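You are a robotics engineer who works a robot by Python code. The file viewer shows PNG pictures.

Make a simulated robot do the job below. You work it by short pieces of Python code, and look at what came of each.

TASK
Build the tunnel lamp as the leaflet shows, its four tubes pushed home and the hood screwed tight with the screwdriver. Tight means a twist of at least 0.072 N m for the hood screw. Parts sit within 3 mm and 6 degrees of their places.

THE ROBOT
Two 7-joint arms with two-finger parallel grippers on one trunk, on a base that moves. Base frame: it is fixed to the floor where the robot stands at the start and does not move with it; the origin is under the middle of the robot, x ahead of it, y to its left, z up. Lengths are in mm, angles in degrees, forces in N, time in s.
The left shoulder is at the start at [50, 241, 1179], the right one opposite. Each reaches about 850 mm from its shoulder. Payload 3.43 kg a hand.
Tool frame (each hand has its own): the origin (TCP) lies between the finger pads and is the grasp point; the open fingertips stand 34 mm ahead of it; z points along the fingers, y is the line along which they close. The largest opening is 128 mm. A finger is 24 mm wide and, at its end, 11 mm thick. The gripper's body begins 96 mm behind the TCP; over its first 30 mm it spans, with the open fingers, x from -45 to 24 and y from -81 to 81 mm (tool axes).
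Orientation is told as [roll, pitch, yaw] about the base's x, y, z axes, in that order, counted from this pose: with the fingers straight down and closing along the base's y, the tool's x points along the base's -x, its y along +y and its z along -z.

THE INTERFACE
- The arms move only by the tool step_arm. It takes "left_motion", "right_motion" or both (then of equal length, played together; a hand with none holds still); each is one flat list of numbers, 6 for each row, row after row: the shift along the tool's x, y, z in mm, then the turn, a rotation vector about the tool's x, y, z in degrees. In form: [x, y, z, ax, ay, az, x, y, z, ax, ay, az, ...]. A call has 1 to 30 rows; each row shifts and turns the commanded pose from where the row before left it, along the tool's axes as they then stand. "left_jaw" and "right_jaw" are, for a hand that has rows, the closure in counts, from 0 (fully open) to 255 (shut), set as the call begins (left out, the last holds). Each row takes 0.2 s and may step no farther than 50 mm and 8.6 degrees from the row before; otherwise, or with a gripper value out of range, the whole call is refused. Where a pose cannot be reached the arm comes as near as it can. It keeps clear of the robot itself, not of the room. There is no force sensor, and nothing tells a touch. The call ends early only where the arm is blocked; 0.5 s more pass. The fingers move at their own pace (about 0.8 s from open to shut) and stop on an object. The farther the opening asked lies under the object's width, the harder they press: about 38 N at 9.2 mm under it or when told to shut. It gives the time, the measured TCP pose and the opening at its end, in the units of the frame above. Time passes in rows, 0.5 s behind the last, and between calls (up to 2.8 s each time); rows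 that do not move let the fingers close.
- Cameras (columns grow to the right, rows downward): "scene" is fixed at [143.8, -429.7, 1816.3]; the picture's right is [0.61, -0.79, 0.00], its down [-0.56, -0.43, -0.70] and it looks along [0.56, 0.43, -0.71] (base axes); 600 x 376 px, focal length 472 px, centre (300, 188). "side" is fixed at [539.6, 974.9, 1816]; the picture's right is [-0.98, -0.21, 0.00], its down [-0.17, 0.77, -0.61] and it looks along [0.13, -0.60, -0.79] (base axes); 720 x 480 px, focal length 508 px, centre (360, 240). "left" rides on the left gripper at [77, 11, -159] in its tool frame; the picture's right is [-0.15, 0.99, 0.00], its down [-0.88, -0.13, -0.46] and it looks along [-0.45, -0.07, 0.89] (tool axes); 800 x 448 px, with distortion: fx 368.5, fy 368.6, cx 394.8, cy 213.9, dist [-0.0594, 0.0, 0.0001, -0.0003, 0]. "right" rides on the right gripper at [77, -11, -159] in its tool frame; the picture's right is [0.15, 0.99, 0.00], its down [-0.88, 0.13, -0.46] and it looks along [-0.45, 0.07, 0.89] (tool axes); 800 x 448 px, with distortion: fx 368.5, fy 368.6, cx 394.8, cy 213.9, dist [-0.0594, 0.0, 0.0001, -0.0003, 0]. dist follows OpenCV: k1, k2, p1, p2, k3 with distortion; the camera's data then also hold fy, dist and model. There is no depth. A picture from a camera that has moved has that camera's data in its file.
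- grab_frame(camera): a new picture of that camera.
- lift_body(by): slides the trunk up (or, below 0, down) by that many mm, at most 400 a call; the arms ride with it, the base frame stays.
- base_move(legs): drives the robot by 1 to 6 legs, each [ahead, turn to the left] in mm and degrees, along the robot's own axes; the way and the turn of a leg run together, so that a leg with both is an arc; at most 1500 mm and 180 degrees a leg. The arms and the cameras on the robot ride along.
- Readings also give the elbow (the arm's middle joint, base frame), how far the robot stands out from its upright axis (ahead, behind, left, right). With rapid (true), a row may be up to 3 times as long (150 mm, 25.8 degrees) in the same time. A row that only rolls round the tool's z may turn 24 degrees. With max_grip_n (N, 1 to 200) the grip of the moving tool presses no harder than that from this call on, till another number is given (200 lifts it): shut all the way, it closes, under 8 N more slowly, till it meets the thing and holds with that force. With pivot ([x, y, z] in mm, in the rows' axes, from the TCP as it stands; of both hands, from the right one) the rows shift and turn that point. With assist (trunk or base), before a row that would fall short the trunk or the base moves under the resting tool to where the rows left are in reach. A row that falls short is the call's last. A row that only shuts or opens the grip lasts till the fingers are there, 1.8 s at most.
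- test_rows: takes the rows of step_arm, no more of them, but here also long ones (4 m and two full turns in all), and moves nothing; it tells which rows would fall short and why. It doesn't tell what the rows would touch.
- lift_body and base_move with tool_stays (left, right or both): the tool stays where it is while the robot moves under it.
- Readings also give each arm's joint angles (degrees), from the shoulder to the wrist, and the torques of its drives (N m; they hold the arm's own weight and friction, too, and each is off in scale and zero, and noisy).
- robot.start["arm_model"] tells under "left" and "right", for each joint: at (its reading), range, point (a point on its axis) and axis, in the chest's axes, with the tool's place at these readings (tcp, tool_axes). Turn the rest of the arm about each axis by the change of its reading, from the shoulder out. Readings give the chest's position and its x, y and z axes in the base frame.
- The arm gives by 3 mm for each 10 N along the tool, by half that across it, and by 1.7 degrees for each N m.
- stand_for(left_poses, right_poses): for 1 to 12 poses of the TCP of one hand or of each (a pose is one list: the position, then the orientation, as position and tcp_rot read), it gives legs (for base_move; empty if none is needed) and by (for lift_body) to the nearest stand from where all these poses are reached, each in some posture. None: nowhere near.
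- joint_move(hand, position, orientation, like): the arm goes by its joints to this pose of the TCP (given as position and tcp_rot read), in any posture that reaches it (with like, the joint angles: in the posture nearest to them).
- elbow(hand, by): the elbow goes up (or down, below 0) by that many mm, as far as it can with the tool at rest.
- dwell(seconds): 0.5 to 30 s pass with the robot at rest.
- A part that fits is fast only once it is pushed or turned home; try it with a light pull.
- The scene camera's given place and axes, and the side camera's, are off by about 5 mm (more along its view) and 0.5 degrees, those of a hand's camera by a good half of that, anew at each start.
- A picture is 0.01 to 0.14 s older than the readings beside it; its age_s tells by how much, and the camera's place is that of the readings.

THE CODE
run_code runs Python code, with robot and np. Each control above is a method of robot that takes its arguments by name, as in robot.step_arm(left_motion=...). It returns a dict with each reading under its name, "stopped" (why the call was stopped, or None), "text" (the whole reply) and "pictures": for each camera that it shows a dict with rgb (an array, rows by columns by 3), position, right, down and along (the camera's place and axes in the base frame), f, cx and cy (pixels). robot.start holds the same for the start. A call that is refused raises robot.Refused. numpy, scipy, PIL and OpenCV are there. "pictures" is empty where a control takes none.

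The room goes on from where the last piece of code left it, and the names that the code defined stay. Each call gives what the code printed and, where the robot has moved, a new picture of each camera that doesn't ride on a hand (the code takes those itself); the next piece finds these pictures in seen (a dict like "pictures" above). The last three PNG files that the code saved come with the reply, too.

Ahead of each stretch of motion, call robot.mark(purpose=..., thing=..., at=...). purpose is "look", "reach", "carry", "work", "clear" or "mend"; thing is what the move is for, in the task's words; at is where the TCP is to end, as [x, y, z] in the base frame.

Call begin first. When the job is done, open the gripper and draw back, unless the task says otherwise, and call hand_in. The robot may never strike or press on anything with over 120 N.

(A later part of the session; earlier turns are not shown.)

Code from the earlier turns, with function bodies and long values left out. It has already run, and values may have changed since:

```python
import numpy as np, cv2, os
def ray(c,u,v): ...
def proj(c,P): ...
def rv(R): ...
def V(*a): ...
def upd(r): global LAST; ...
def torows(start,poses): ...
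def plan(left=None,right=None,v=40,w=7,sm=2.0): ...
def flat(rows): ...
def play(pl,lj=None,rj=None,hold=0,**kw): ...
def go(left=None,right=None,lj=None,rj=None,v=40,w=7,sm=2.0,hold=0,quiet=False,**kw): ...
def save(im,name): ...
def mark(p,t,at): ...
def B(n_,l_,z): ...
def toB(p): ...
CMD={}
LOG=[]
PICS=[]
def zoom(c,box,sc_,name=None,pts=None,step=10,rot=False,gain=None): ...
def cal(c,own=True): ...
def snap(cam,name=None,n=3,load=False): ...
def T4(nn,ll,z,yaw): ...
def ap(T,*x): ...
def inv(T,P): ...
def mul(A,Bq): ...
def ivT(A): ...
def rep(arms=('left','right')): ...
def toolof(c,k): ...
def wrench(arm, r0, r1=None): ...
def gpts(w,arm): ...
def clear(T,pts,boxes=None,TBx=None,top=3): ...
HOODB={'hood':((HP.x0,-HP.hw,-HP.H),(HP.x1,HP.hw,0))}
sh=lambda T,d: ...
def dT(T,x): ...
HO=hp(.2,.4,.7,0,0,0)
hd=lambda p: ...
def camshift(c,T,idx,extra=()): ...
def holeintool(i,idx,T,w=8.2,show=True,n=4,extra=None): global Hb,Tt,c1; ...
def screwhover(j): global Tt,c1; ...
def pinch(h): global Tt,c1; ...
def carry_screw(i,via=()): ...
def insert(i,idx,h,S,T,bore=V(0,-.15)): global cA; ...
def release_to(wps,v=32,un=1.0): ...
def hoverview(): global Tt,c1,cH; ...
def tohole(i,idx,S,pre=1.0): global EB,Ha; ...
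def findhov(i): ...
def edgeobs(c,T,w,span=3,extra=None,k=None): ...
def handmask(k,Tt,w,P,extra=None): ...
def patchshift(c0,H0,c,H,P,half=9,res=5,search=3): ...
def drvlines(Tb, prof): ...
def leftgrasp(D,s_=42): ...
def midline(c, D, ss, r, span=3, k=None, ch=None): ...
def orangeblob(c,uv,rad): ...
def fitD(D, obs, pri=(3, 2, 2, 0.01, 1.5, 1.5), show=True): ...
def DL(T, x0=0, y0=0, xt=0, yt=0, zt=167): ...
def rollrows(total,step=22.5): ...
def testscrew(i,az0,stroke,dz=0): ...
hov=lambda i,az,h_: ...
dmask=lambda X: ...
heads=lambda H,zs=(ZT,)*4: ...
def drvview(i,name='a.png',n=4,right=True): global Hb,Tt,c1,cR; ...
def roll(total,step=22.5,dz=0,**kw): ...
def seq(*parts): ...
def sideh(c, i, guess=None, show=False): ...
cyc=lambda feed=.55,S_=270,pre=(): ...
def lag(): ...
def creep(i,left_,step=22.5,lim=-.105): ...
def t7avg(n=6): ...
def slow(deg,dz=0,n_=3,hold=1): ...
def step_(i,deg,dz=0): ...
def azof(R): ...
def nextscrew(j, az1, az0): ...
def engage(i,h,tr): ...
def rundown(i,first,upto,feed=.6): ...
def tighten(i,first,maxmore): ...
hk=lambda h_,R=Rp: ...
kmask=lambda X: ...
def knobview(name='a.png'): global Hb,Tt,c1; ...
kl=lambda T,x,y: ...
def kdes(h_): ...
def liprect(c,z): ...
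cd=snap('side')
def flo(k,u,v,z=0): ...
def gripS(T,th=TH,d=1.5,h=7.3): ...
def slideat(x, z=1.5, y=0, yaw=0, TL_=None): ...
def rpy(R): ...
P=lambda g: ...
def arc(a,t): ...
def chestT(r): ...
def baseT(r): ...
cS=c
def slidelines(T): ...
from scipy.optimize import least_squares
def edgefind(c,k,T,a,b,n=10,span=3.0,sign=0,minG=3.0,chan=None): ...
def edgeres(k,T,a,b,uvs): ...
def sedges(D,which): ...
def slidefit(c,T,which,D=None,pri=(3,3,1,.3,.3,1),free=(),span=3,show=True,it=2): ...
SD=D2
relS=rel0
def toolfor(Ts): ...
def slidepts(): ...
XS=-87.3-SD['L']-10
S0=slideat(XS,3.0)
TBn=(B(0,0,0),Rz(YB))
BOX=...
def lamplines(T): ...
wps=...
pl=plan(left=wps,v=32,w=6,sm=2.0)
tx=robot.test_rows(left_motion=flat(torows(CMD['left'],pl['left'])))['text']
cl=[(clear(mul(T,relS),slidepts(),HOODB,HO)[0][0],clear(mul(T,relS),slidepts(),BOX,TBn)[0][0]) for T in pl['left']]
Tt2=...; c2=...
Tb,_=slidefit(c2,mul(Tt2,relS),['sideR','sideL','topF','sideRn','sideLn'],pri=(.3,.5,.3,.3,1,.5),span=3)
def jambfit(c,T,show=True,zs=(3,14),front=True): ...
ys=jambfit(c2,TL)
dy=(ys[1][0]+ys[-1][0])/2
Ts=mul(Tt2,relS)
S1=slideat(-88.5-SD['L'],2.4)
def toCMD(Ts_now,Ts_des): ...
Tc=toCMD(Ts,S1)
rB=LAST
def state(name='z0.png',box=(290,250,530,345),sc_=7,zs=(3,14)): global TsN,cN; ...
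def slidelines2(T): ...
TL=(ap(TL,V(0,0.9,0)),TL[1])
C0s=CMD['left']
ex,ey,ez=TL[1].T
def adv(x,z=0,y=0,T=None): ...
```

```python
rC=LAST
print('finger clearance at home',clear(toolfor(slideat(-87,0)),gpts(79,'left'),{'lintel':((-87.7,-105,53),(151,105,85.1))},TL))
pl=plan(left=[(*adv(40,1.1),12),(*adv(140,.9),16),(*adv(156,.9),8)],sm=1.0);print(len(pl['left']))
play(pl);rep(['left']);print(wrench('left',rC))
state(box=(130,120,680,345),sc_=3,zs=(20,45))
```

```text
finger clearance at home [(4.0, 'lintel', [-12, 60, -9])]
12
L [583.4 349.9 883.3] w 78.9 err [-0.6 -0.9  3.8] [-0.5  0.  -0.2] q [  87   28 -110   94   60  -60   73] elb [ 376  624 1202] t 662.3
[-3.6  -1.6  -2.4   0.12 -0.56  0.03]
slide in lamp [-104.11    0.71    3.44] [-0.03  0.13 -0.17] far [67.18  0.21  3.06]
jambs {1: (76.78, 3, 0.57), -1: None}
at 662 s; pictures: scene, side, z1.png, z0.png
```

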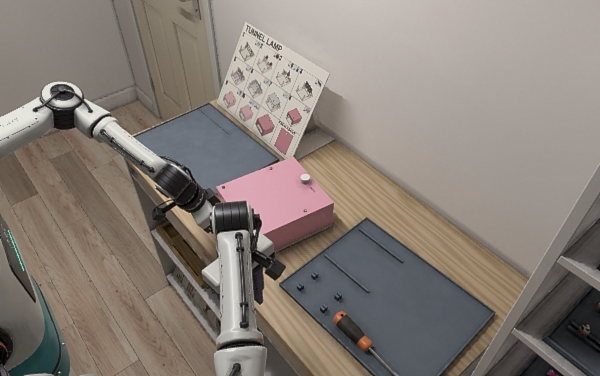

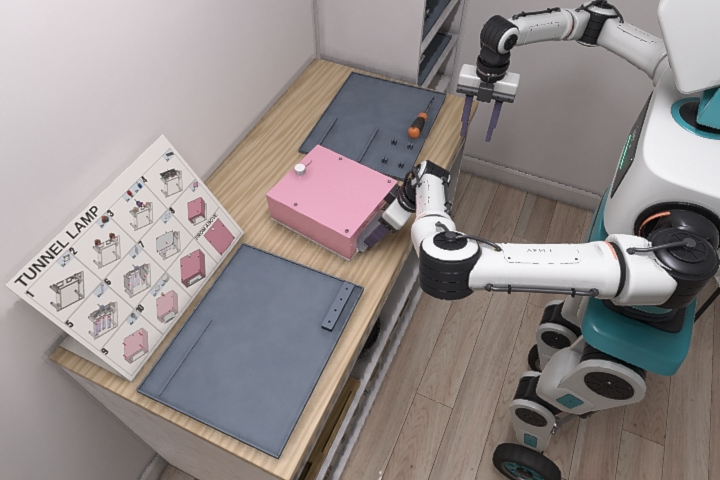

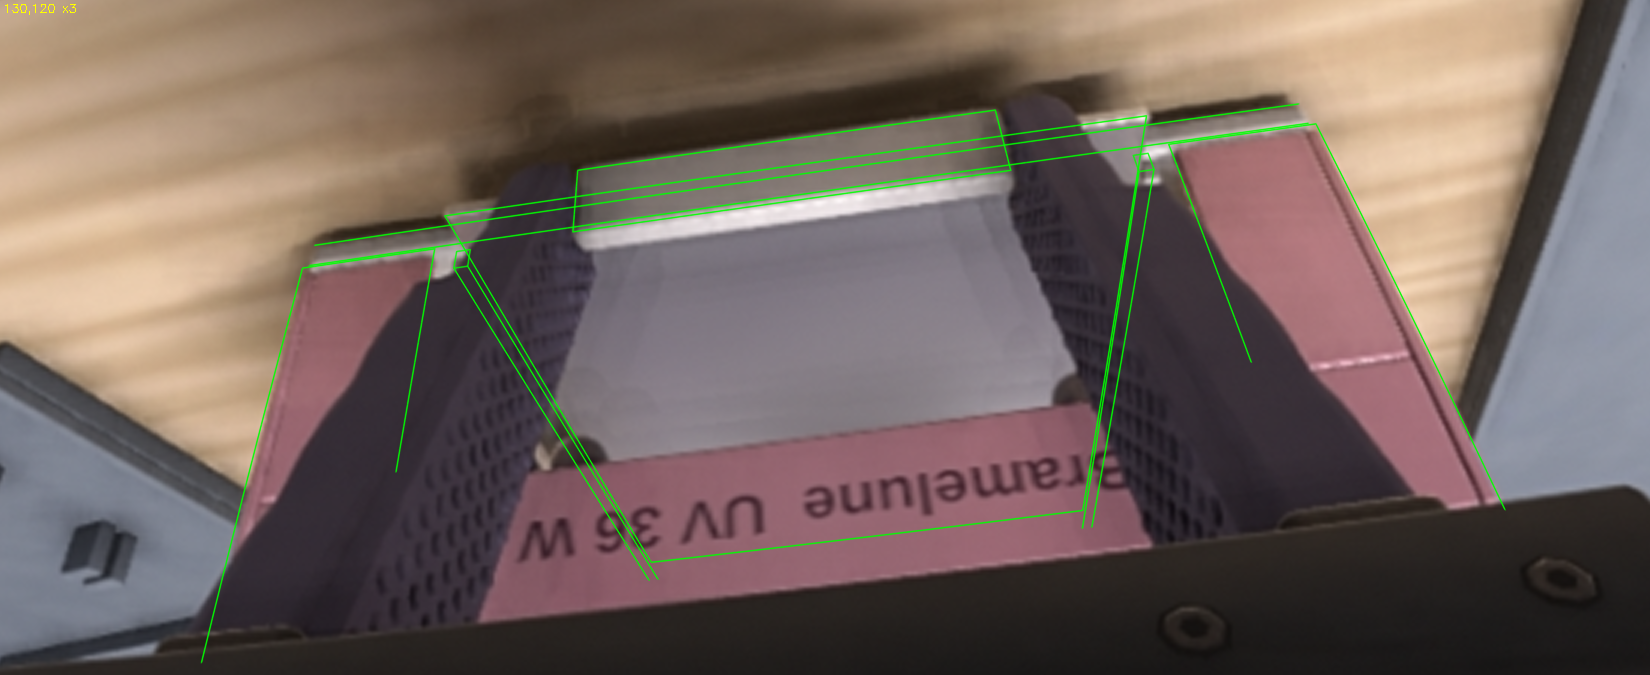

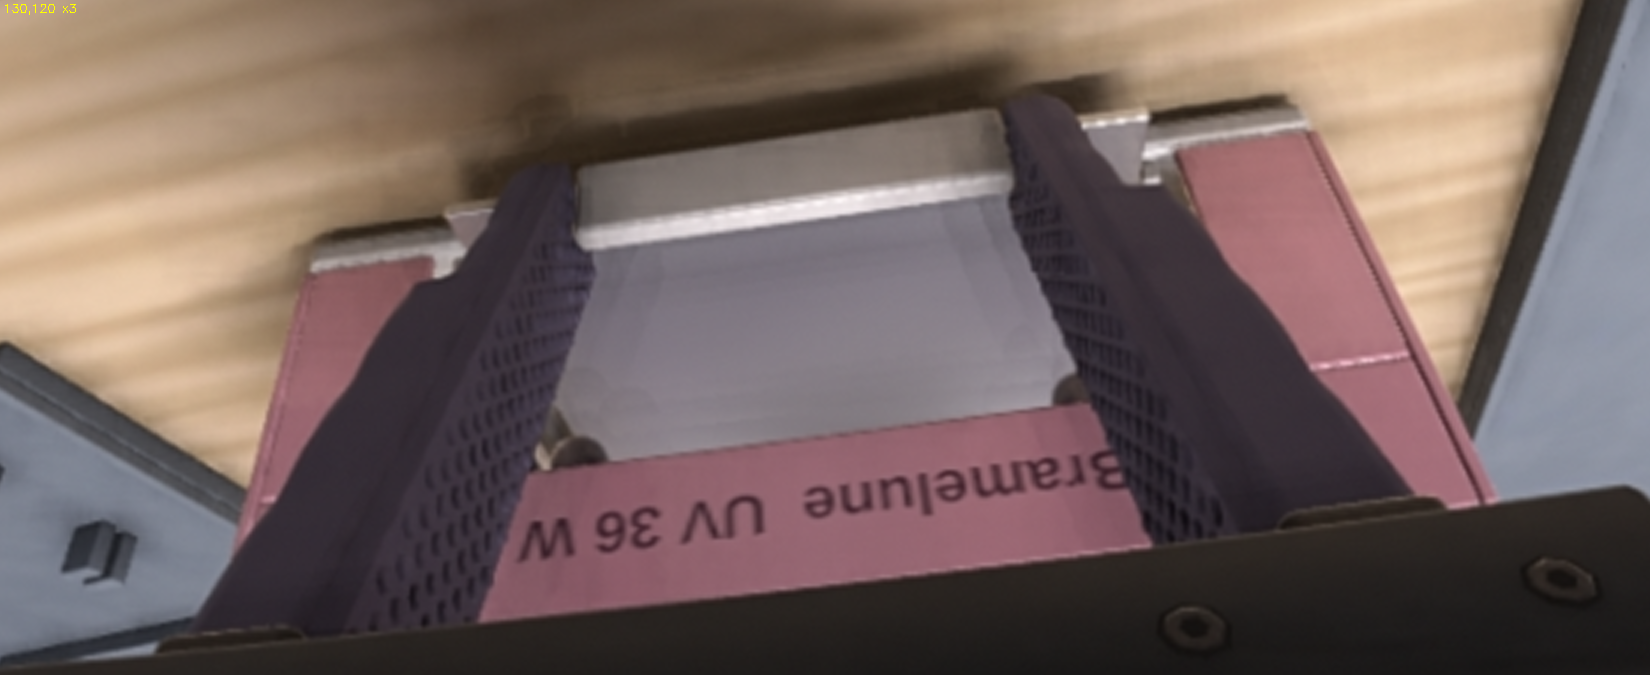

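```python
def frontfit(c,T,show=True):
    # lamp pose from the hood's front face: outer edges, bottom edge, lintel
    k=cal(c);pink=(1,-1.4,.4);X=-86.6;Y=103.9
    E=dict(oL=((X,Y,6),(X,Y,70)),oR=((X,-Y,6),(X,-Y,55)),bL=((X,80,.8),(X,100,.8)),bR=((X,-100,.8),(X,-80,.8)),lin=((X,-40,FH[0]),(X,36,FH[0])))
    T00=T;span=5
    for _ in range(2):
        ob={n_:edgefind(c,k,T,*e,n=10,span=span,chan=pink,minG=1.5) for n_,e in E.items()}
        res=lambda x:np.r_[np.concatenate([edgeres(k,dT(T00,x),*E[n_],ob[n_]) for n_ in E])/.3,x/V(3,3,3,.3,.3,.5)]
        s=least_squares(res,np.zeros(6),loss='soft_l1');T=dT(T00,s.x);span=2.5
    if show: print('front dx',s.x.round(2),{n_:(len(ob[n_]),round(float(np.mean(edgeres(k,T,*E[n_],ob[n_]))),2)) for n_ in E if ob[n_]})
    return T
FH=[53.]
kN=cal(cN)
for uv in [(400,265.5),(340,273),(480,256)]:
    o,d=ray(kN,*uv);o_=inv(TL,o);d_=TL[1].T@d;print((o_+d_*(-86.6-o_[0])/d_[0]).round(1))
TF=frontfit(cN,TL)
print('slide in lamp',inv(TF,TsN[0]).round(2),rv(TF[1].T@TsN[1]).round(2),'far',inv(TF,ap(TsN,V(SD['L'],0,0))).round(2))
a=zoom(cN,(220,175,310,235),9);b=zoom(cN,(485,135,575,195),9);save(np.hstack([a,b]),'z0.png')
# leaflet, view from above
zoom(cS,(320,290,400,330),16,'z1.png')
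```

```text
[-86.6  -0.6  55.7]
[-86.6 -32.5  55.7]
[-86.6  40.7  56.1]
front dx [-3.21  0.47  1.15 -0.04  1.71  0.01] {'oL': (10, -0.12), 'oR': (10, 0.09), 'bL': (10, 0.1), 'bR': (10, 0.1), 'lin': (10, -0.16)}
slide in lamp [-100.93    0.26   -0.73] [ 0.01 -1.59 -0.18] far [70.3  -0.27  4.02]
at 662 s; pictures: z0.png, z1.png
```

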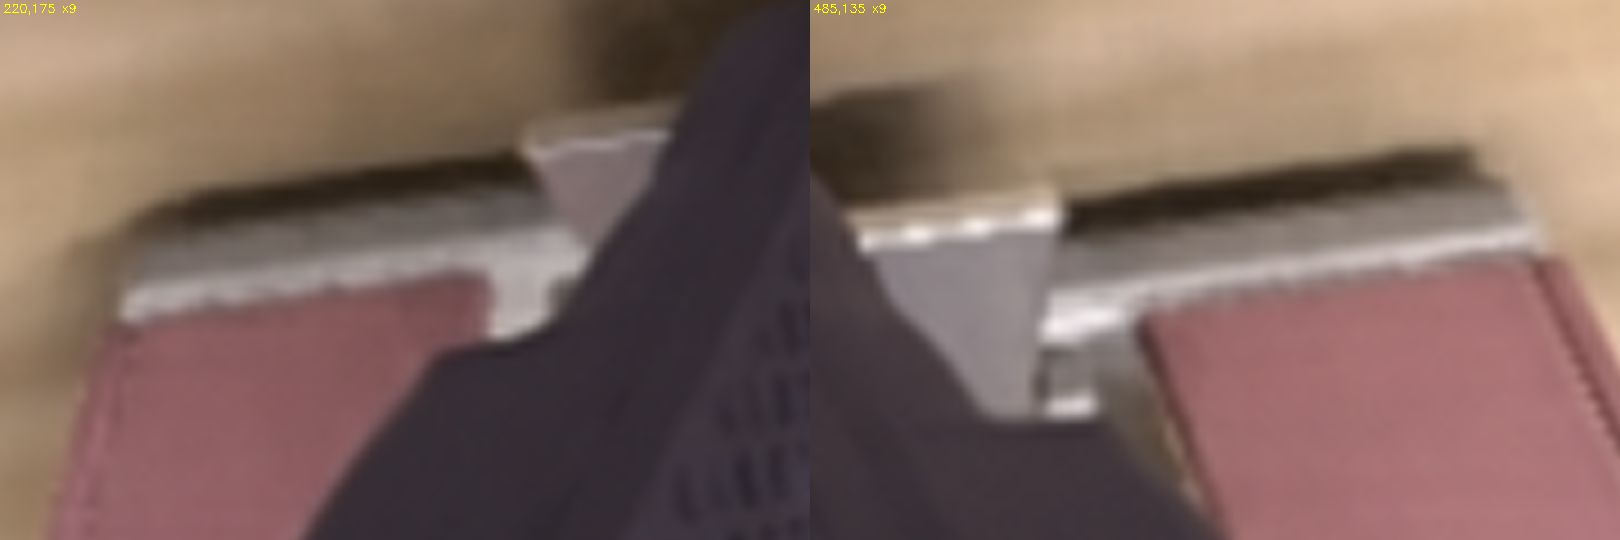

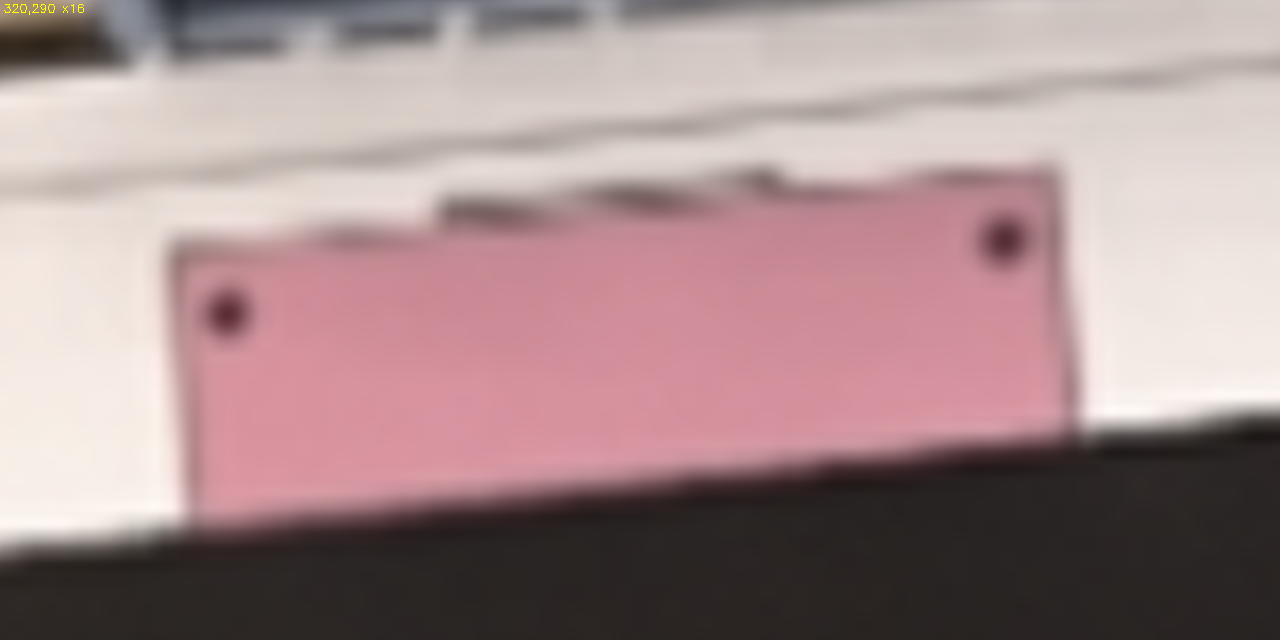

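```python
FH=[55.5]
def frontfit(c,T,show=True,Y=104.9,X=-87.2):
    k=cal(c);pink=(1,-1.4,.4)
    E=dict(oL=((X,Y,6),(X,Y,70)),oR=((X,-Y,6),(X,-Y,55)),bL=((X,80,1.5),(X,100,1.5)),bR=((X,-100,1.5),(X,-80,1.5)),lin=((X,-36,FH[0]),(X,34,FH[0])))
    T00=T;span=5
    for _ in range(2):
        ob={n_:edgefind(c,k,T,*e,n=10,span=span,chan=pink,minG=1.5) for n_,e in E.items()}
        res=lambda x:np.r_[np.concatenate([edgeres(k,dT(T00,x),*E[n_],ob[n_]) for n_ in E])/.3,x/V(3,3,3,.2,.02,.5)]
        s=least_squares(res,np.zeros(6),loss='soft_l1');T=dT(T00,s.x);span=2.5
    if show: print('front dx',s.x.round(2),{n_:(len(ob[n_]),round(float(np.mean(edgeres(k,T,*E[n_],ob[n_]))),2)) for n_ in E if ob[n_]})
    return T
def st2(tag,r0):
    global cN,TsN
    cN=snap('left');TtN=toolof(cN,cal(cN));TsN=mul(TtN,relS);TF=frontfit(cN,TL)
    print(tag,'cmd',inv(TL,mul(CMD['left'],relS)[0]).round(1),'reading',inv(TL,TsN[0]).round(1),'seen in lamp',inv(TF,TsN[0]).round(2),rv(TF[1].T@TsN[1]).round(2),'F',wrench('left',r0))
    return cN
rD=LAST;cD=st2('now',rD)
C1s=CMD['left']
play({'left':[adv(2,-.8,-.2,C1s),adv(6,-1.8,-.3,C1s),adv(10,-2.4,-.3,C1s),adv(12,-2.5,-.3,C1s)]});rE=LAST;cE=st2('12',rD)
play({'left':[adv(14,-2.5,-.3,C1s),adv(16,-2.5,-.3,C1s),adv(17,-2.5,-.3,C1s)]});rF=LAST;cF=st2('17',rE)
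zoom(cF,(130,120,680,345),3,'z0.png')
a=zoom(cF,(220,165,310,225),9);b=zoom(cF,(485,125,575,185),9);save(np.hstack([a,b]),'z1.png')
```

```text
front dx [ 0.12  0.23  0.6  -0.04  0.   -0.01] {'oL': (10, -0.03), 'oR': (10, 0.02), 'bL': (10, 0.07), 'bR': (10, 0.06), 'lin': (10, -0.1)}
now cmd [-103.4    2.5    0.1] reading [-104.1    0.7    3.4] seen in lamp [-104.23    0.47    2.84] [ 0.02  0.12 -0.16] F [ 0.  0. -0.  0.  0. -0.]
front dx [ 0.65  0.68 -0.48  0.01  0.01  0.21] {'oL': (10, -0.04), 'oR': (10, 0.05), 'bL': (10, 0.1), 'bR': (10, 0.12), 'lin': (10, -0.17)}
12 cmd [-91.4   2.2  -2.4] reading [-92.1  -0.1   1.2] seen in lamp [-92.79  -0.41   1.71] [ 0.02  0.06 -0.19] F [-1.7   2.3   4.   -0.02 -0.23  0.02]
front dx [ 0.64 -0.7  -1.06 -0.    0.01  0.09] {'oL': (10, -0.04), 'oR': (10, 0.05), 'bL': (10, 0.09), 'bR': (10, 0.11), 'lin': (10, -0.15)}
17 cmd [-86.4   2.2  -2.4] reading [-87.5  -1.5   0.7] seen in lamp [-88.11  -0.64   1.72] [ 0.05  0.06 -0.07] F [ 0.6   0.1  -0.3  -0.14  0.1  -0.1 ]
at 664 s; pictures: scene, side, z0.png, z1.png
```

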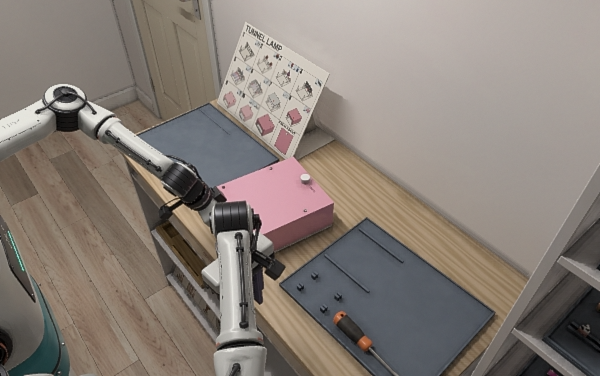

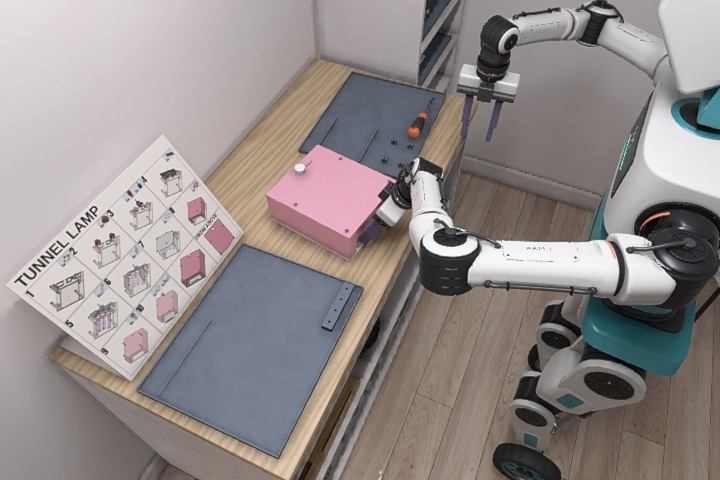

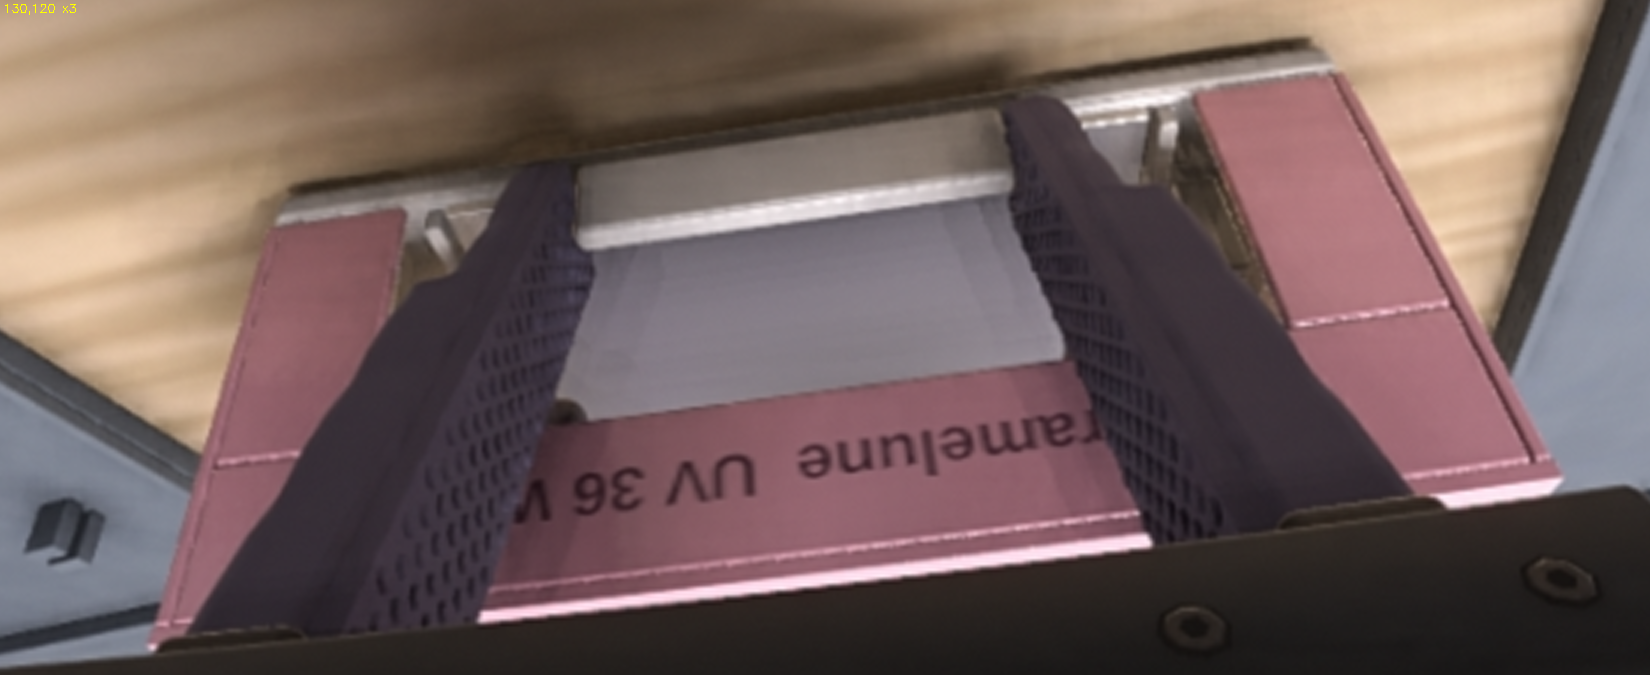

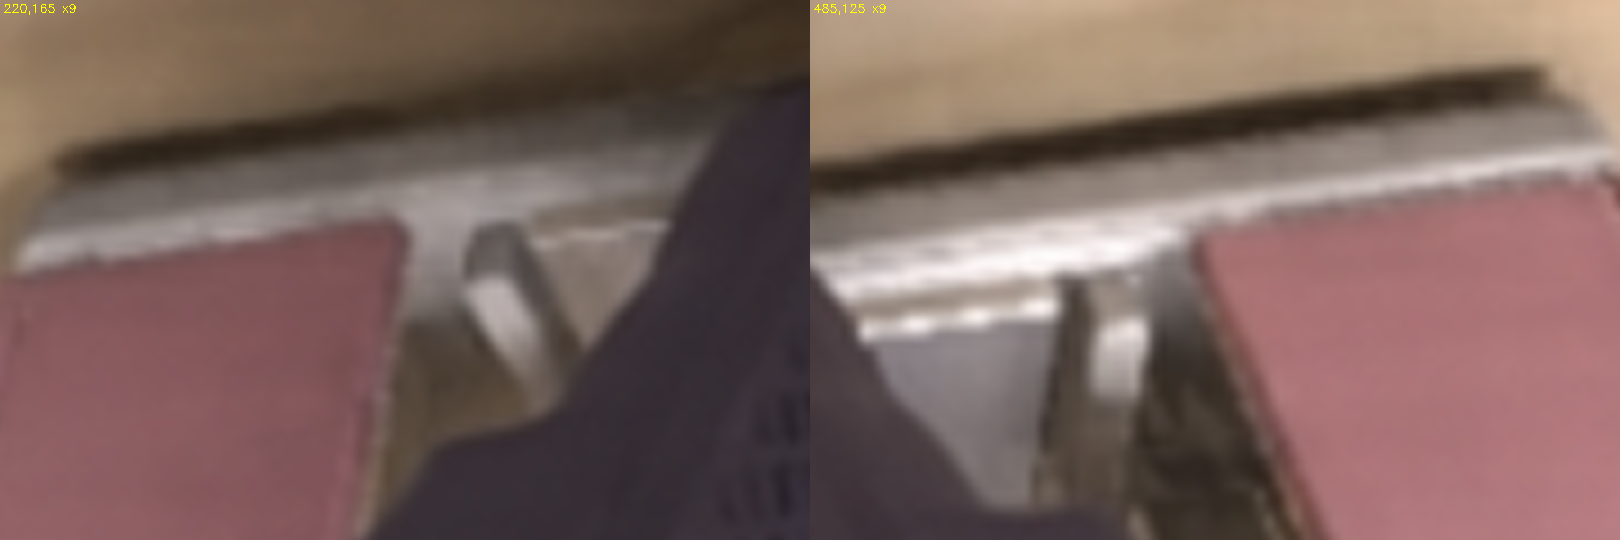

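```python
play({'left':[adv(18,-3.3,-.1,C1s),adv(19.5,-3.7,0,C1s),adv(20.3,-3.7,0,C1s)]});rG=LAST;cG=st2('20',rE)
a=zoom(cG,(220,165,310,225),9);b=zoom(cG,(485,125,575,185),9);save(np.hstack([a,b]),'z1.png')
Tb,_=slidefit(cG,TsN,['topF','botF'],pri=(.3,.1,.3,.1,.1,.1))
```

```text
front dx [ 1.17 -0.12 -0.62  0.04  0.01  0.1 ] {'oL': (10, -0.03), 'oR': (10, 0.04), 'bL': (10, 0.07), 'bR': (10, 0.08), 'lin': (10, -0.11)}
20 cmd [-83.1   2.5  -3.6] reading [-86.6  -1.5   1.1] seen in lamp [-87.78  -1.18   1.73] [0.05 0.06 0.14] F [-8.1   0.5   4.    0.08 -0.19  0.23]
dx [-0.37  0.   -0.24  0.06  0.01 -0.04] {'topF': (12, -0.28), 'botF': (12, 0.04)}
at 665 s; pictures: scene, side, z1.png
```

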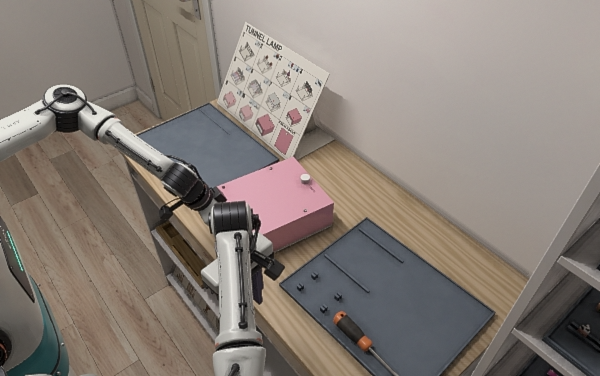

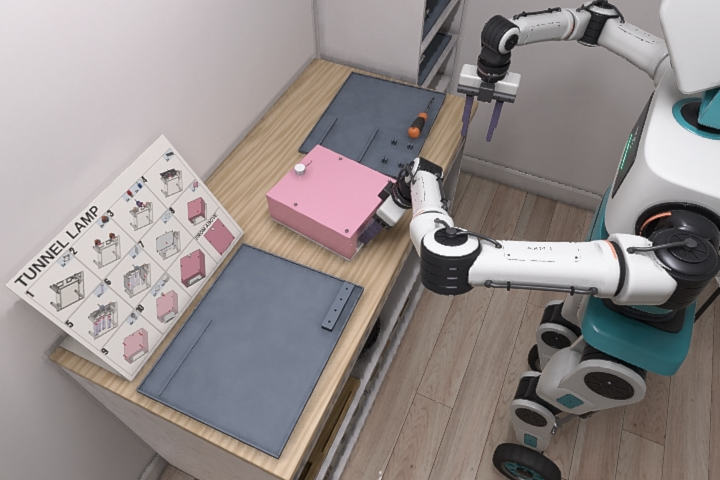

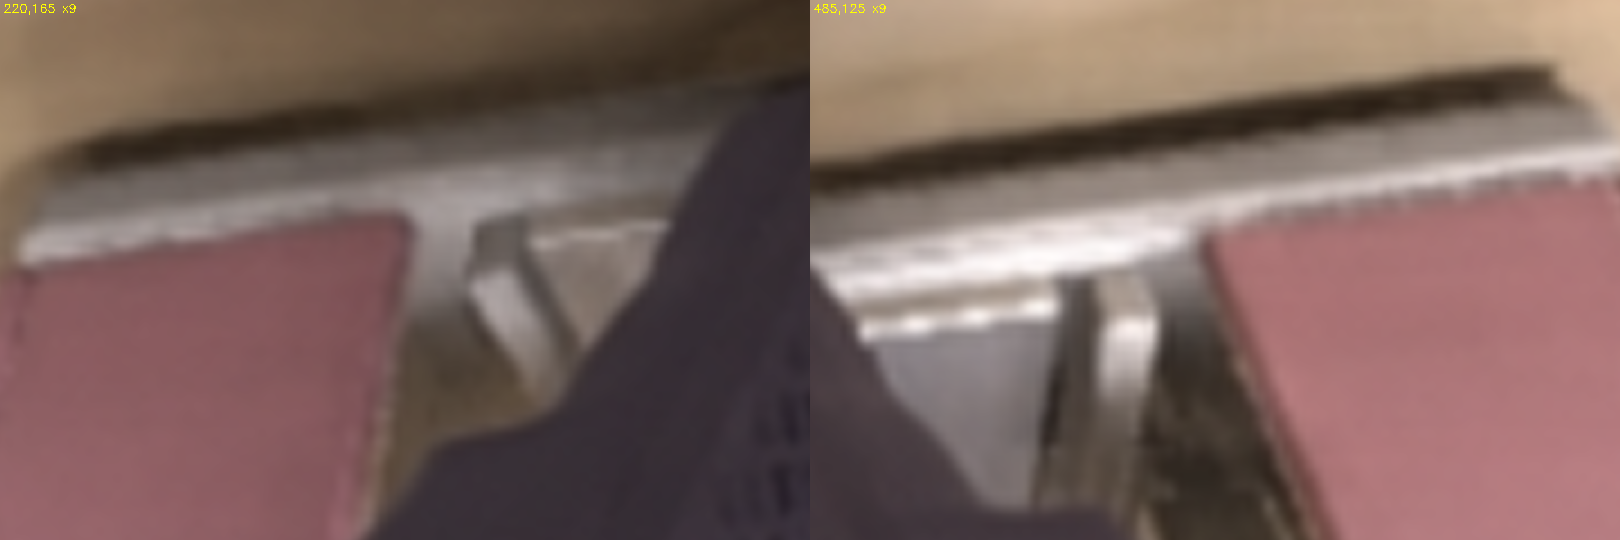

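```python
sA=snap('side',n=5)
play({'left':[adv(21.5,-3.5,.2,C1s),adv(22.8,-3.5,.2,C1s),adv(22.8,-3.5,.2,C1s)]});rH=LAST;cH=st2('press',rE)
sB=snap('side',n=5)
def shiftpx(a,b,box):
    x0,y0,x1,y1=box;A=a['rgb'][y0:y1,x0:x1].astype(np.float32).mean(2);Bm=b['rgb'][y0:y1,x0:x1].astype(np.float32).mean(2)
    w=np.eye(2,3,dtype=np.float32);cv2.findTransformECC(A,Bm,w,cv2.MOTION_TRANSLATION,(3,100,1e-6),None,3);return w[:,2].round(2)
print('lamp px shift',shiftpx(sA,sB,(262,140,345,240)),'since before the slide',shiftpx(cd,sB,(262,185,345,245)))
```

```text
front dx [ 0.91 -0.19 -0.47  0.01  0.01  0.09] {'oL': (10, -0.05), 'oR': (10, 0.06), 'bL': (10, 0.12), 'bR': (10, 0.14), 'lin': (10, -0.21)}
press cmd [-80.6   2.7  -3.4] reading [-86.9  -1.5   1.2] seen in lamp [-87.78  -1.15   1.69] [0.03 0.3  0.09] F [-12.5    0.1    4.1    0.22  -0.2    0.35]
lamp px shift [-0.02  0.02] since before the slide [-0.05 -0.09]
at 666 s; pictures: scene, side
```

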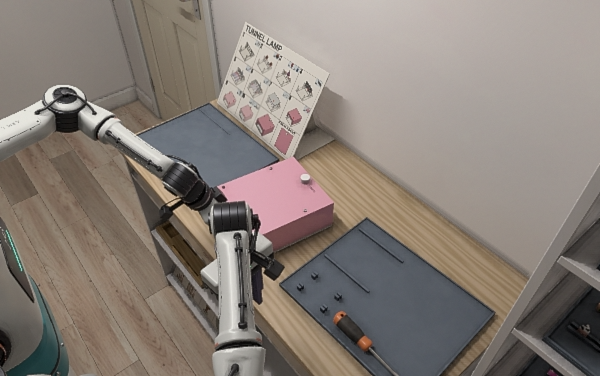

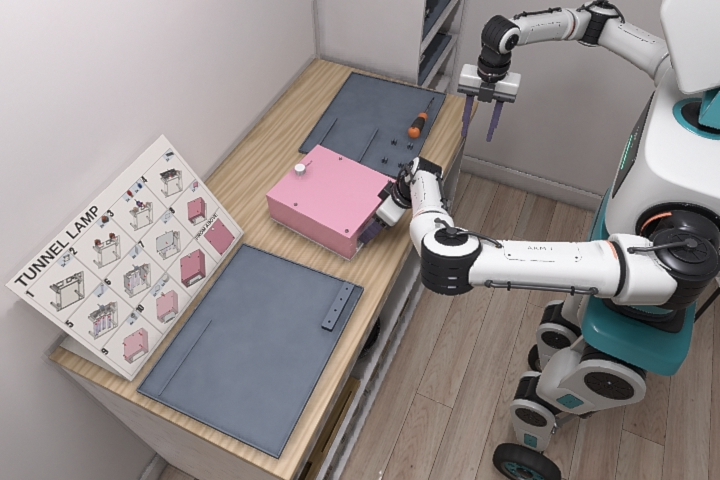

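```python
play({'left':[adv(19,-3,.2,C1s),adv(15.5,-2.6,.2,C1s),adv(13,-2.6,.2,C1s),adv(13,-2.6,.2,C1s)]});rI=LAST;cI=st2('pull',rE)
a=zoom(cI,(220,165,310,225),9);b=zoom(cI,(485,125,575,185),9);save(np.hstack([a,b]),'z1.png')
```

```text
front dx [ 0.32 -0.59  0.58 -0.03  0.    0.12] {'oL': (10, -0.03), 'oR': (10, 0.04), 'bL': (10, 0.08), 'bR': (10, 0.08), 'lin': (10, -0.11)}
pull cmd [-90.4   2.7  -2.5] reading [-90.2  -0.9   2.2] seen in lamp [-90.49  -0.13   1.62] [ 0.03 -0.16 -0.19] F [ 3.6  -2.2  -2.1   0.22  0.04  0.11]
at 667 s; pictures: scene, side, z1.png
```

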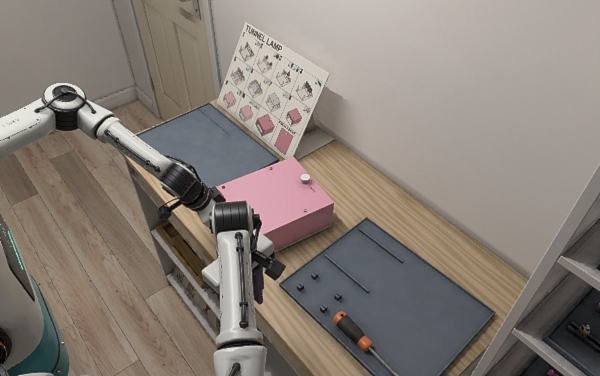

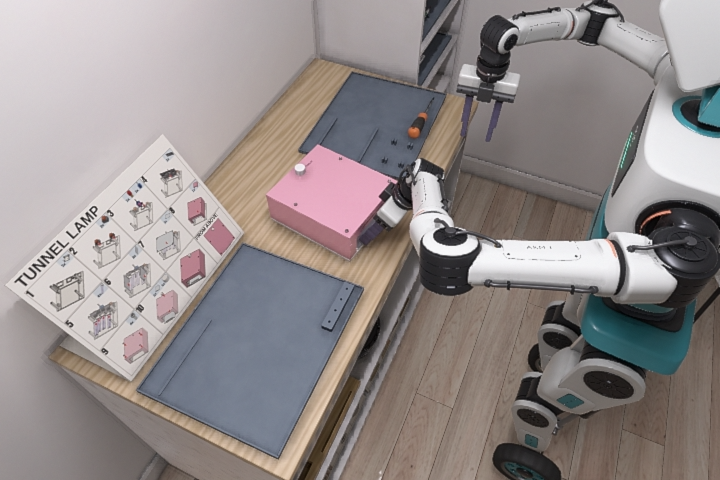

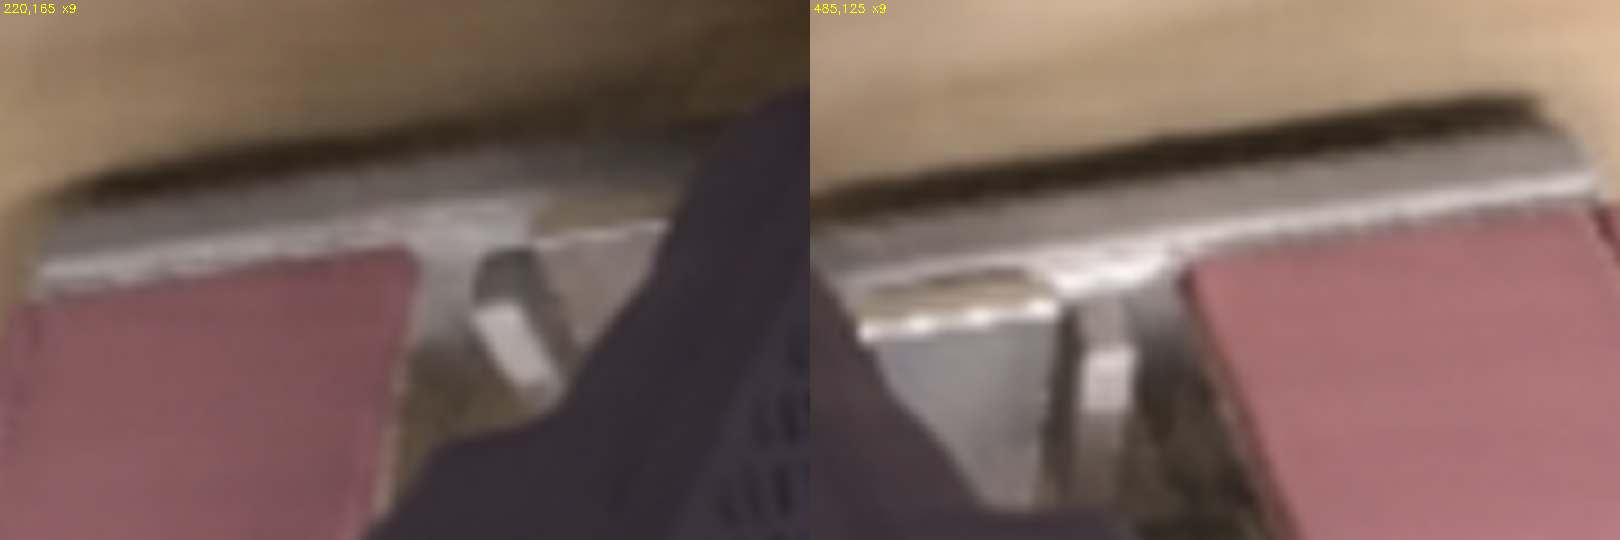

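```python
print(type(LOG),len(LOG),type(LOG[-1]), LOG[-1].keys() if isinstance(LOG[-1],dict) else [type(x) for x in LOG[-1]])
def rd(e):
    if isinstance(e,dict): return e
    for x in e:
        if isinstance(x,dict) and 'clock' in x: return x
for i in range(len(LOG)-34,len(LOG)):
    r=rd(LOG[i]);print(i,r['clock'],toB(V(*r['left_position'])).round(1),r['left_grip_width'],wrench('left',rd(LOG[i-1]),r)[:3])
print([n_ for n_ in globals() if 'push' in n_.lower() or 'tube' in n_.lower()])
```

```text
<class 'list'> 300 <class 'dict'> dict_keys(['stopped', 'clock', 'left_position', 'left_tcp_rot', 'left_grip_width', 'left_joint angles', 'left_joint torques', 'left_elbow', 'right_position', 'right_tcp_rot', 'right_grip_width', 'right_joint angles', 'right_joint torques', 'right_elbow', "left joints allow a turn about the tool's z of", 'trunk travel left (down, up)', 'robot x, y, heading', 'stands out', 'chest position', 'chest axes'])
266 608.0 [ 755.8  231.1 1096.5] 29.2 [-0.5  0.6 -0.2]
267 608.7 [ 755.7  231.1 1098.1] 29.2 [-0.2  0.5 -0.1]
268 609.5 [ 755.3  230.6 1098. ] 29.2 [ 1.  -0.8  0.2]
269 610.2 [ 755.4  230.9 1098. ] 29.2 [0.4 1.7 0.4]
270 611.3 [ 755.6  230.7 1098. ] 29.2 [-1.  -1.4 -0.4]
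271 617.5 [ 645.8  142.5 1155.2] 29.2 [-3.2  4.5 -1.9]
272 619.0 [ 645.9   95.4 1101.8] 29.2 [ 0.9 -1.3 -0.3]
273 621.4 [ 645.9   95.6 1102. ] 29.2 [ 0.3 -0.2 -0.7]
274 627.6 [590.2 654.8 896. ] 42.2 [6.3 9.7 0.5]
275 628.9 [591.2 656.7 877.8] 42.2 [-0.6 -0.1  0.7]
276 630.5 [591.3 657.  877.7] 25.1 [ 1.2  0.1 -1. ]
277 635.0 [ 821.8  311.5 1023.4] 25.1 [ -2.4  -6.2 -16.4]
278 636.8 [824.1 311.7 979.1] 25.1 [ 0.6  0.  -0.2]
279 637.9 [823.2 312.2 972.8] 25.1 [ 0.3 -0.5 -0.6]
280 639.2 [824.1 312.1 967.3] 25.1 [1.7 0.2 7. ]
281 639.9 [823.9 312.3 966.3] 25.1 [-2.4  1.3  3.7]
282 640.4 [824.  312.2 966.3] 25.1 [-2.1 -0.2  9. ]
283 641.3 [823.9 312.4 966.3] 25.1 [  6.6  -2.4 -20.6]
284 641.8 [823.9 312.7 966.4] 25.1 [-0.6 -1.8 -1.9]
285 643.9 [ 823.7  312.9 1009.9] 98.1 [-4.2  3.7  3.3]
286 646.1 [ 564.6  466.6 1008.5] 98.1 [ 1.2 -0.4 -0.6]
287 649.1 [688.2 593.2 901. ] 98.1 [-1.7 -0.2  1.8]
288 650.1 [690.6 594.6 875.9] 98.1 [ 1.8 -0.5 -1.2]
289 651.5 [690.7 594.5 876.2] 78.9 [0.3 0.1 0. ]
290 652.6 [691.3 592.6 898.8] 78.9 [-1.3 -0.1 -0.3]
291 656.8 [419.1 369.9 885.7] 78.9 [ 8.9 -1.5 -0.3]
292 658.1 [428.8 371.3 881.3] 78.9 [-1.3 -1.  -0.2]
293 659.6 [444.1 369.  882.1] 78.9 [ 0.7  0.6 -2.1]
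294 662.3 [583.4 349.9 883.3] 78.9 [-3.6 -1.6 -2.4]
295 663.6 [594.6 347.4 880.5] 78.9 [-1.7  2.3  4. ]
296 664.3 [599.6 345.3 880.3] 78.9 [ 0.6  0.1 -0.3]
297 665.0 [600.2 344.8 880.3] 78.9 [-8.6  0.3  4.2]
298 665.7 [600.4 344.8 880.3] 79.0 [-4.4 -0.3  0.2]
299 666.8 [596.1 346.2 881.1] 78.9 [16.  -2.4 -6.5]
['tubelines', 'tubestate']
at 667 s; pictures: none, as the robot has not moved
```

```python
for i in range(1,150):
    r,p=LOG[i],LOG[i-1]
    for a in('left','right'):
        d=V(*r[a+'_position'])-V(*p[a+'_position'])
        if np.linalg.norm(d)<14 and abs(r[a+'_grip_width']-p[a+'_grip_width'])<1 and 'chest position' in r:
            try: w=wrench(a,p,r)[:3]
            except Exception as e: continue
            if np.linalg.norm(w)>4.5: print(i,r['clock'],a,toB(V(*r[a+'_position'])).round(1),'d',toB(d).round(1),r[a+'_grip_width'],w)
```

```text
36 84.6 left [817.4 282.  899.1] d [ 1.1  0.7 -4.7] 13.6 [-0.9  1.   5.9]
37 85.2 left [817.5 282.  899.1] d [0.1 0.  0. ] 13.6 [  1.9  -2.1 -10. ]
44 100.0 left [822.  312.6 914.4] d [ 0.3 -0.3 -6.1] 29.2 [-1.2  1.4 11.5]
46 102.2 left [820.7 313.2 912.5] d [0. 0. 0.] 29.0 [  2.8  -2.9 -18.9]
47 104.3 left [821.7 312.7 908.4] d [ 0.9 -0.5 -4.1] 28.9 [-3.2  4.4 26.3]
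48 105.4 left [821.7 312.6 908.3] d [ 0.  -0.1 -0.1] 28.9 [-0.7  0.8  8.4]
49 106.5 left [821.9 312.6 908.3] d [0.2 0.  0. ] 28.9 [  2.8  -3.3 -28.6]
60 129.2 left [751.1 322.1 921.6] d [-0.2 -0.  -0.2] 65.7 [-2.1  2.   7.7]
61 129.8 left [751.8 322.  921.9] d [ 0.6 -0.1  0.3] 65.7 [  3.6  -1.6 -11.7]
70 149.3 left [747.5 382.  911.4] d [12.9 -0.6  1. ] 25.5 [-7.8  1.4  1.5]
71 150.6 left [753.1 380.  912. ] d [ 5.7 -1.9  0.6] 25.3 [-7.9  3.1  2.3]
71 150.6 right [808.4 320.6 916.8] d [ 4.4 -2.7 -0.5] 0.0 [ 8.  -0.9 -1.4]
72 151.9 left [753.1 381.2 911.6] d [-0.   1.1 -0.4] 25.3 [17.5 -4.8 -5.4]
72 151.9 right [808.6 321.2 917.1] d [0.2 0.7 0.3] 0.0 [-5.   0.1  1.7]
82 174.1 left [748.  345.7 932.1] d [10.  -1.2  2.2] 25.4 [-15.5   4.3   2.7]
82 174.1 right [809.6 322.  917.5] d [ 4.  -0.9  1.3] 0.0 [ 9.9 -0.5 -3.1]
83 175.7 left [743.1 344.4 932.2] d [-4.9 -1.3  0.1] 25.4 [21.3 -4.9 -3.6]
83 175.7 right [804.7 322.1 916.1] d [-4.8  0.1 -1.4] 0.0 [-9.5  0.1  3.2]
92 197.2 left [738.3 265.3 912.1] d [ 9.5 -4.6  0.5] 25.8 [-19.6   1.5   0. ]
92 197.2 right [807.9 320.4 917.2] d [ 2.3 -1.3  1.2] 0.0 [ 8.8 -1.6 -1.8]
93 198.9 left [734.2 269.  911.2] d [-4.1  3.7 -0.9] 25.7 [24.  -4.9 -3.5]
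93 198.9 right [805.7 322.8 916.4] d [-2.2  2.4 -0.8] 0.0 [-6.2  1.7  2.7]
101 215.5 left [742.6 302.5 933.2] d [ 8.4 -4.   1.3] 25.6 [-18.1   2.9   1.5]
101 215.5 right [809.3 320.6 917.6] d [ 3.9 -2.5  1. ] 0.0 [ 8.7 -1.1 -2.5]
102 217.0 left [738.7 305.6 931.2] d [-3.9  3.1 -2. ] 25.4 [21.9 -5.2 -3.6]
102 217.0 right [805.9 322.6 916.1] d [-3.3  2.  -1.5] 0.0 [-8.6  2.8  2.5]
110 233.8 right [686.1 252.4 931. ] d [0.2 0.6 0. ] 1.1 [ 0.2 -0.2  4.9]
111 234.5 right [685.1 251.6 930.7] d [-0.9 -0.8 -0.3] 1.0 [  0.2   2.5 -17.3]
123 259.4 left [702.   73.5 874.5] d [ 2.5 -0.8  0. ] 0.0 [-10.1   1.6   1.3]
123 259.4 right [919.4  70.9 877.7] d [-3.5 -2.1  0.4] 70.0 [11.3 -0.4 -0.7]
124 260.9 left [700.8  74.4 883. ] d [-1.2  0.9  8.5] 0.0 [ 2.1 -3.  -2.8]
142 303.3 left [801.5   4.7 899.4] d [ 2.9 -3.7 -2.9] 80.2 [-4.9 14.1 -0.2]
142 303.3 right [ 786.3 -250.7  909.3] d [-2.   3.4  1.1] 40.4 [  7.8 -14.3  -0.7]
143 304.9 left [801.7   4.2 910.5] d [ 0.2 -0.6 11.1] 80.2 [-2.4  4.6  0.1]
149 316.7 left [794.7 -29.  956.6] d [1.7 1.  9.8] 68.3 [ 1.8 -1.3 -4.9]
at 667 s; pictures: none, as the robot has not moved
```

```python
mark('work','slide',toolfor(slideat(-87.8,0))[0])
xs=[8,1,-3,-3,1,7,13,17,20,23,25.5,27,27]
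play({'left':[adv(x,-2.5 if x<18 else -3.3,.4,C1s) for x in xs]});rJ=LAST;cJ=st2('press2',rE)
sC=snap('side',n=5)
print('lamp px shift',shiftpx(sB,sC,(262,140,345,240)));rep(['left'])
Tb,_=slidefit(cJ,TsN,['topF','botF'],pri=(.3,.1,.3,.1,.1,.1))
a=zoom(cJ,(220,165,310,225),9);b=zoom(cJ,(485,125,575,185),9);save(np.hstack([a,b]),'z1.png')
```

```text
front dx [ 2.29 -1.14  0.38  0.05  0.01  0.17] {'oL': (10, -0.05), 'oR': (10, 0.07), 'bL': (10, 0.12), 'bR': (10, 0.14), 'lin': (10, -0.18)}
press2 cmd [-76.4   2.9  -3.2] reading [-85.5  -1.9   2. ] seen in lamp [-87.76  -0.48   1.63] [0.06 0.67 0.13] F [-16.7    4.2    4.9   -0.07  -0.29   0.13]
lamp px shift [-0.31 -0.21]
L [600.8 344.7 881.9] w 78.9 err [-10.1  -2.6   5.7] [-0.4  0.5  0.3] q [  86   25 -108   88   62  -59   69] elb [ 377  610 1196] t 669.6
dx [-0.41  0.   -0.16  0.05  0.03 -0.04] {'topF': (12, -0.42), 'botF': (12, 0.08)}
at 670 s; pictures: scene, side, z1.png
```

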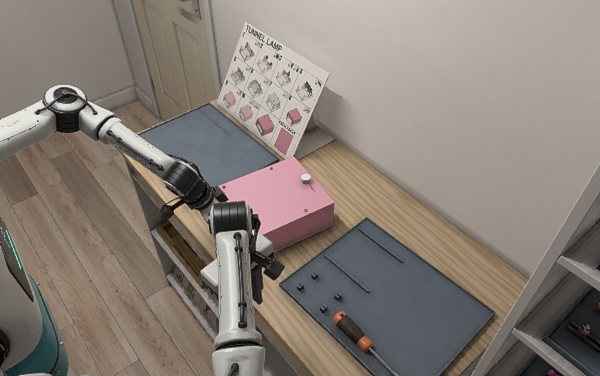

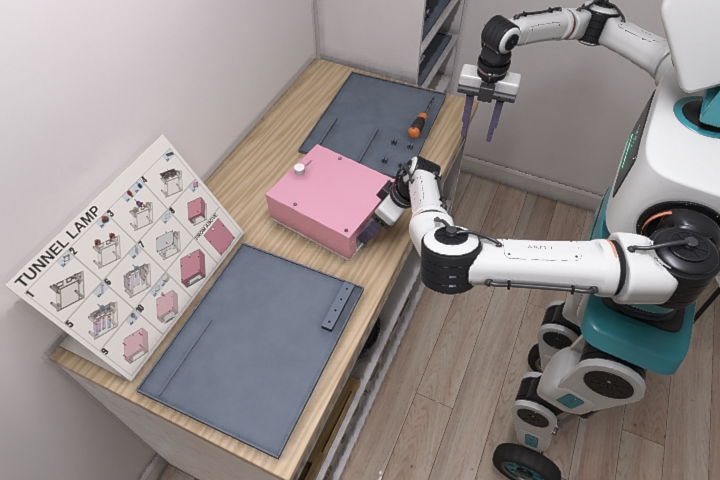

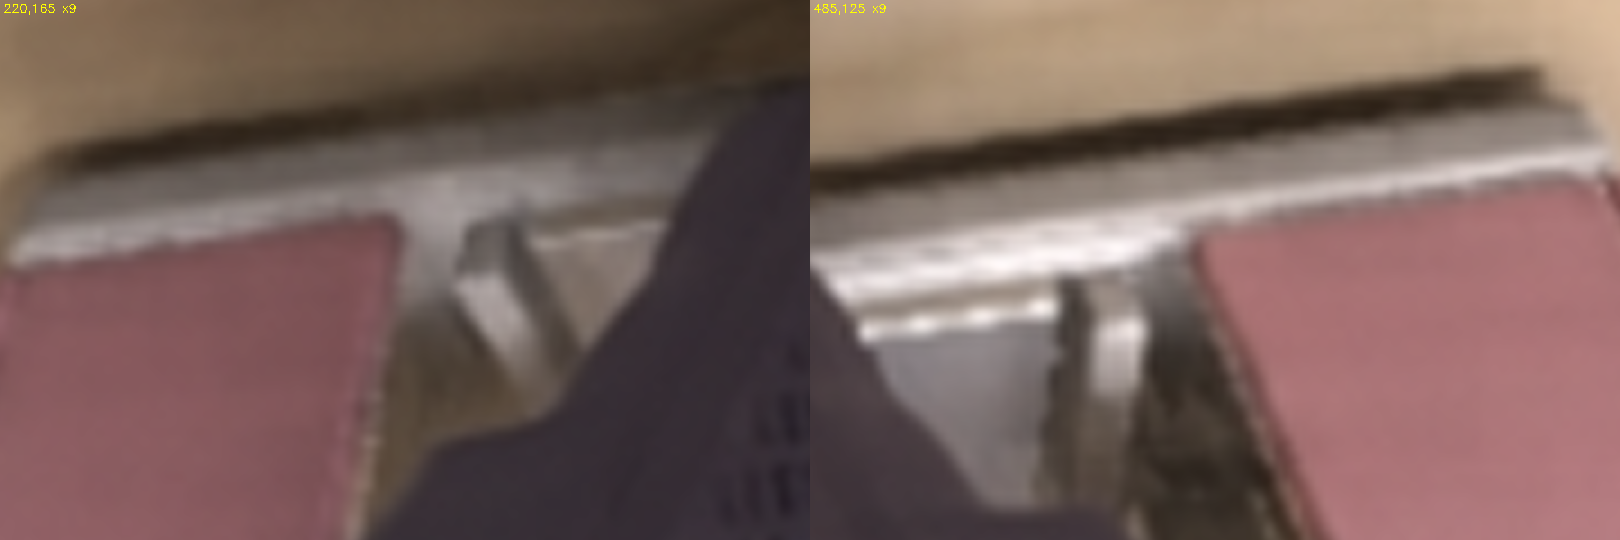

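```python
play({'left':[adv(22,-3,.4,C1s),adv(18,-2.7,.4,C1s),adv(16,-2.6,.4,C1s),adv(15.7,-2.6,.4,C1s)]});rK=LAST;cK=st2('unload',rE)
a=zoom(cK,(220,165,310,225),9);b=zoom(cK,(485,125,575,185),9);save(np.hstack([a,b]),'z1.png')
# the leaflet's view from above, from the closest pictures
def leafpics():
    out=[]
    for i,c in enumerate(PICS):
        if 'position' not in c or c['rgb'].shape[1]!=800: continue
        try: k=cal(c)
        except Exception: continue
        Pw=B(925,545,856);d=Pw-V(*c['position'])
        if d@V(*c['along'])<50: continue
        u,v=proj(k,Pw)[0]
        if 20<u<780 and 20<v<300: out.append((round(float(np.linalg.norm(d))),i,round(u),round(v)))
    return sorted(out)
print(leafpics()[:12])
```

```text
front dx [ 2.27 -0.44  0.26  0.05  0.01  0.19] {'oL': (10, -0.03), 'oR': (10, 0.04), 'bL': (10, 0.08), 'bR': (10, 0.07), 'lin': (10, -0.12)}
unload cmd [-87.7   2.9  -2.5] reading [-86.8  -1.2   1.9] seen in lamp [-89.08  -0.47   1.66] [ 0.08 -0.33  0.04] F [ 2.8  -2.   -0.4   0.19  0.08  0.12]
[(299, 34, 666, 248), (307, 32, 656, 238), (326, 7, 247, 180), (349, 58, 752, 221), (349, 60, 753, 222), (351, 52, 748, 218), (351, 54, 747, 218), (351, 56, 748, 219), (355, 50, 740, 214), (366, 258, 562, 275), (372, 257, 560, 272), (374, 222, 661, 287)]
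at 671 s; pictures: scene, side, z1.png
```

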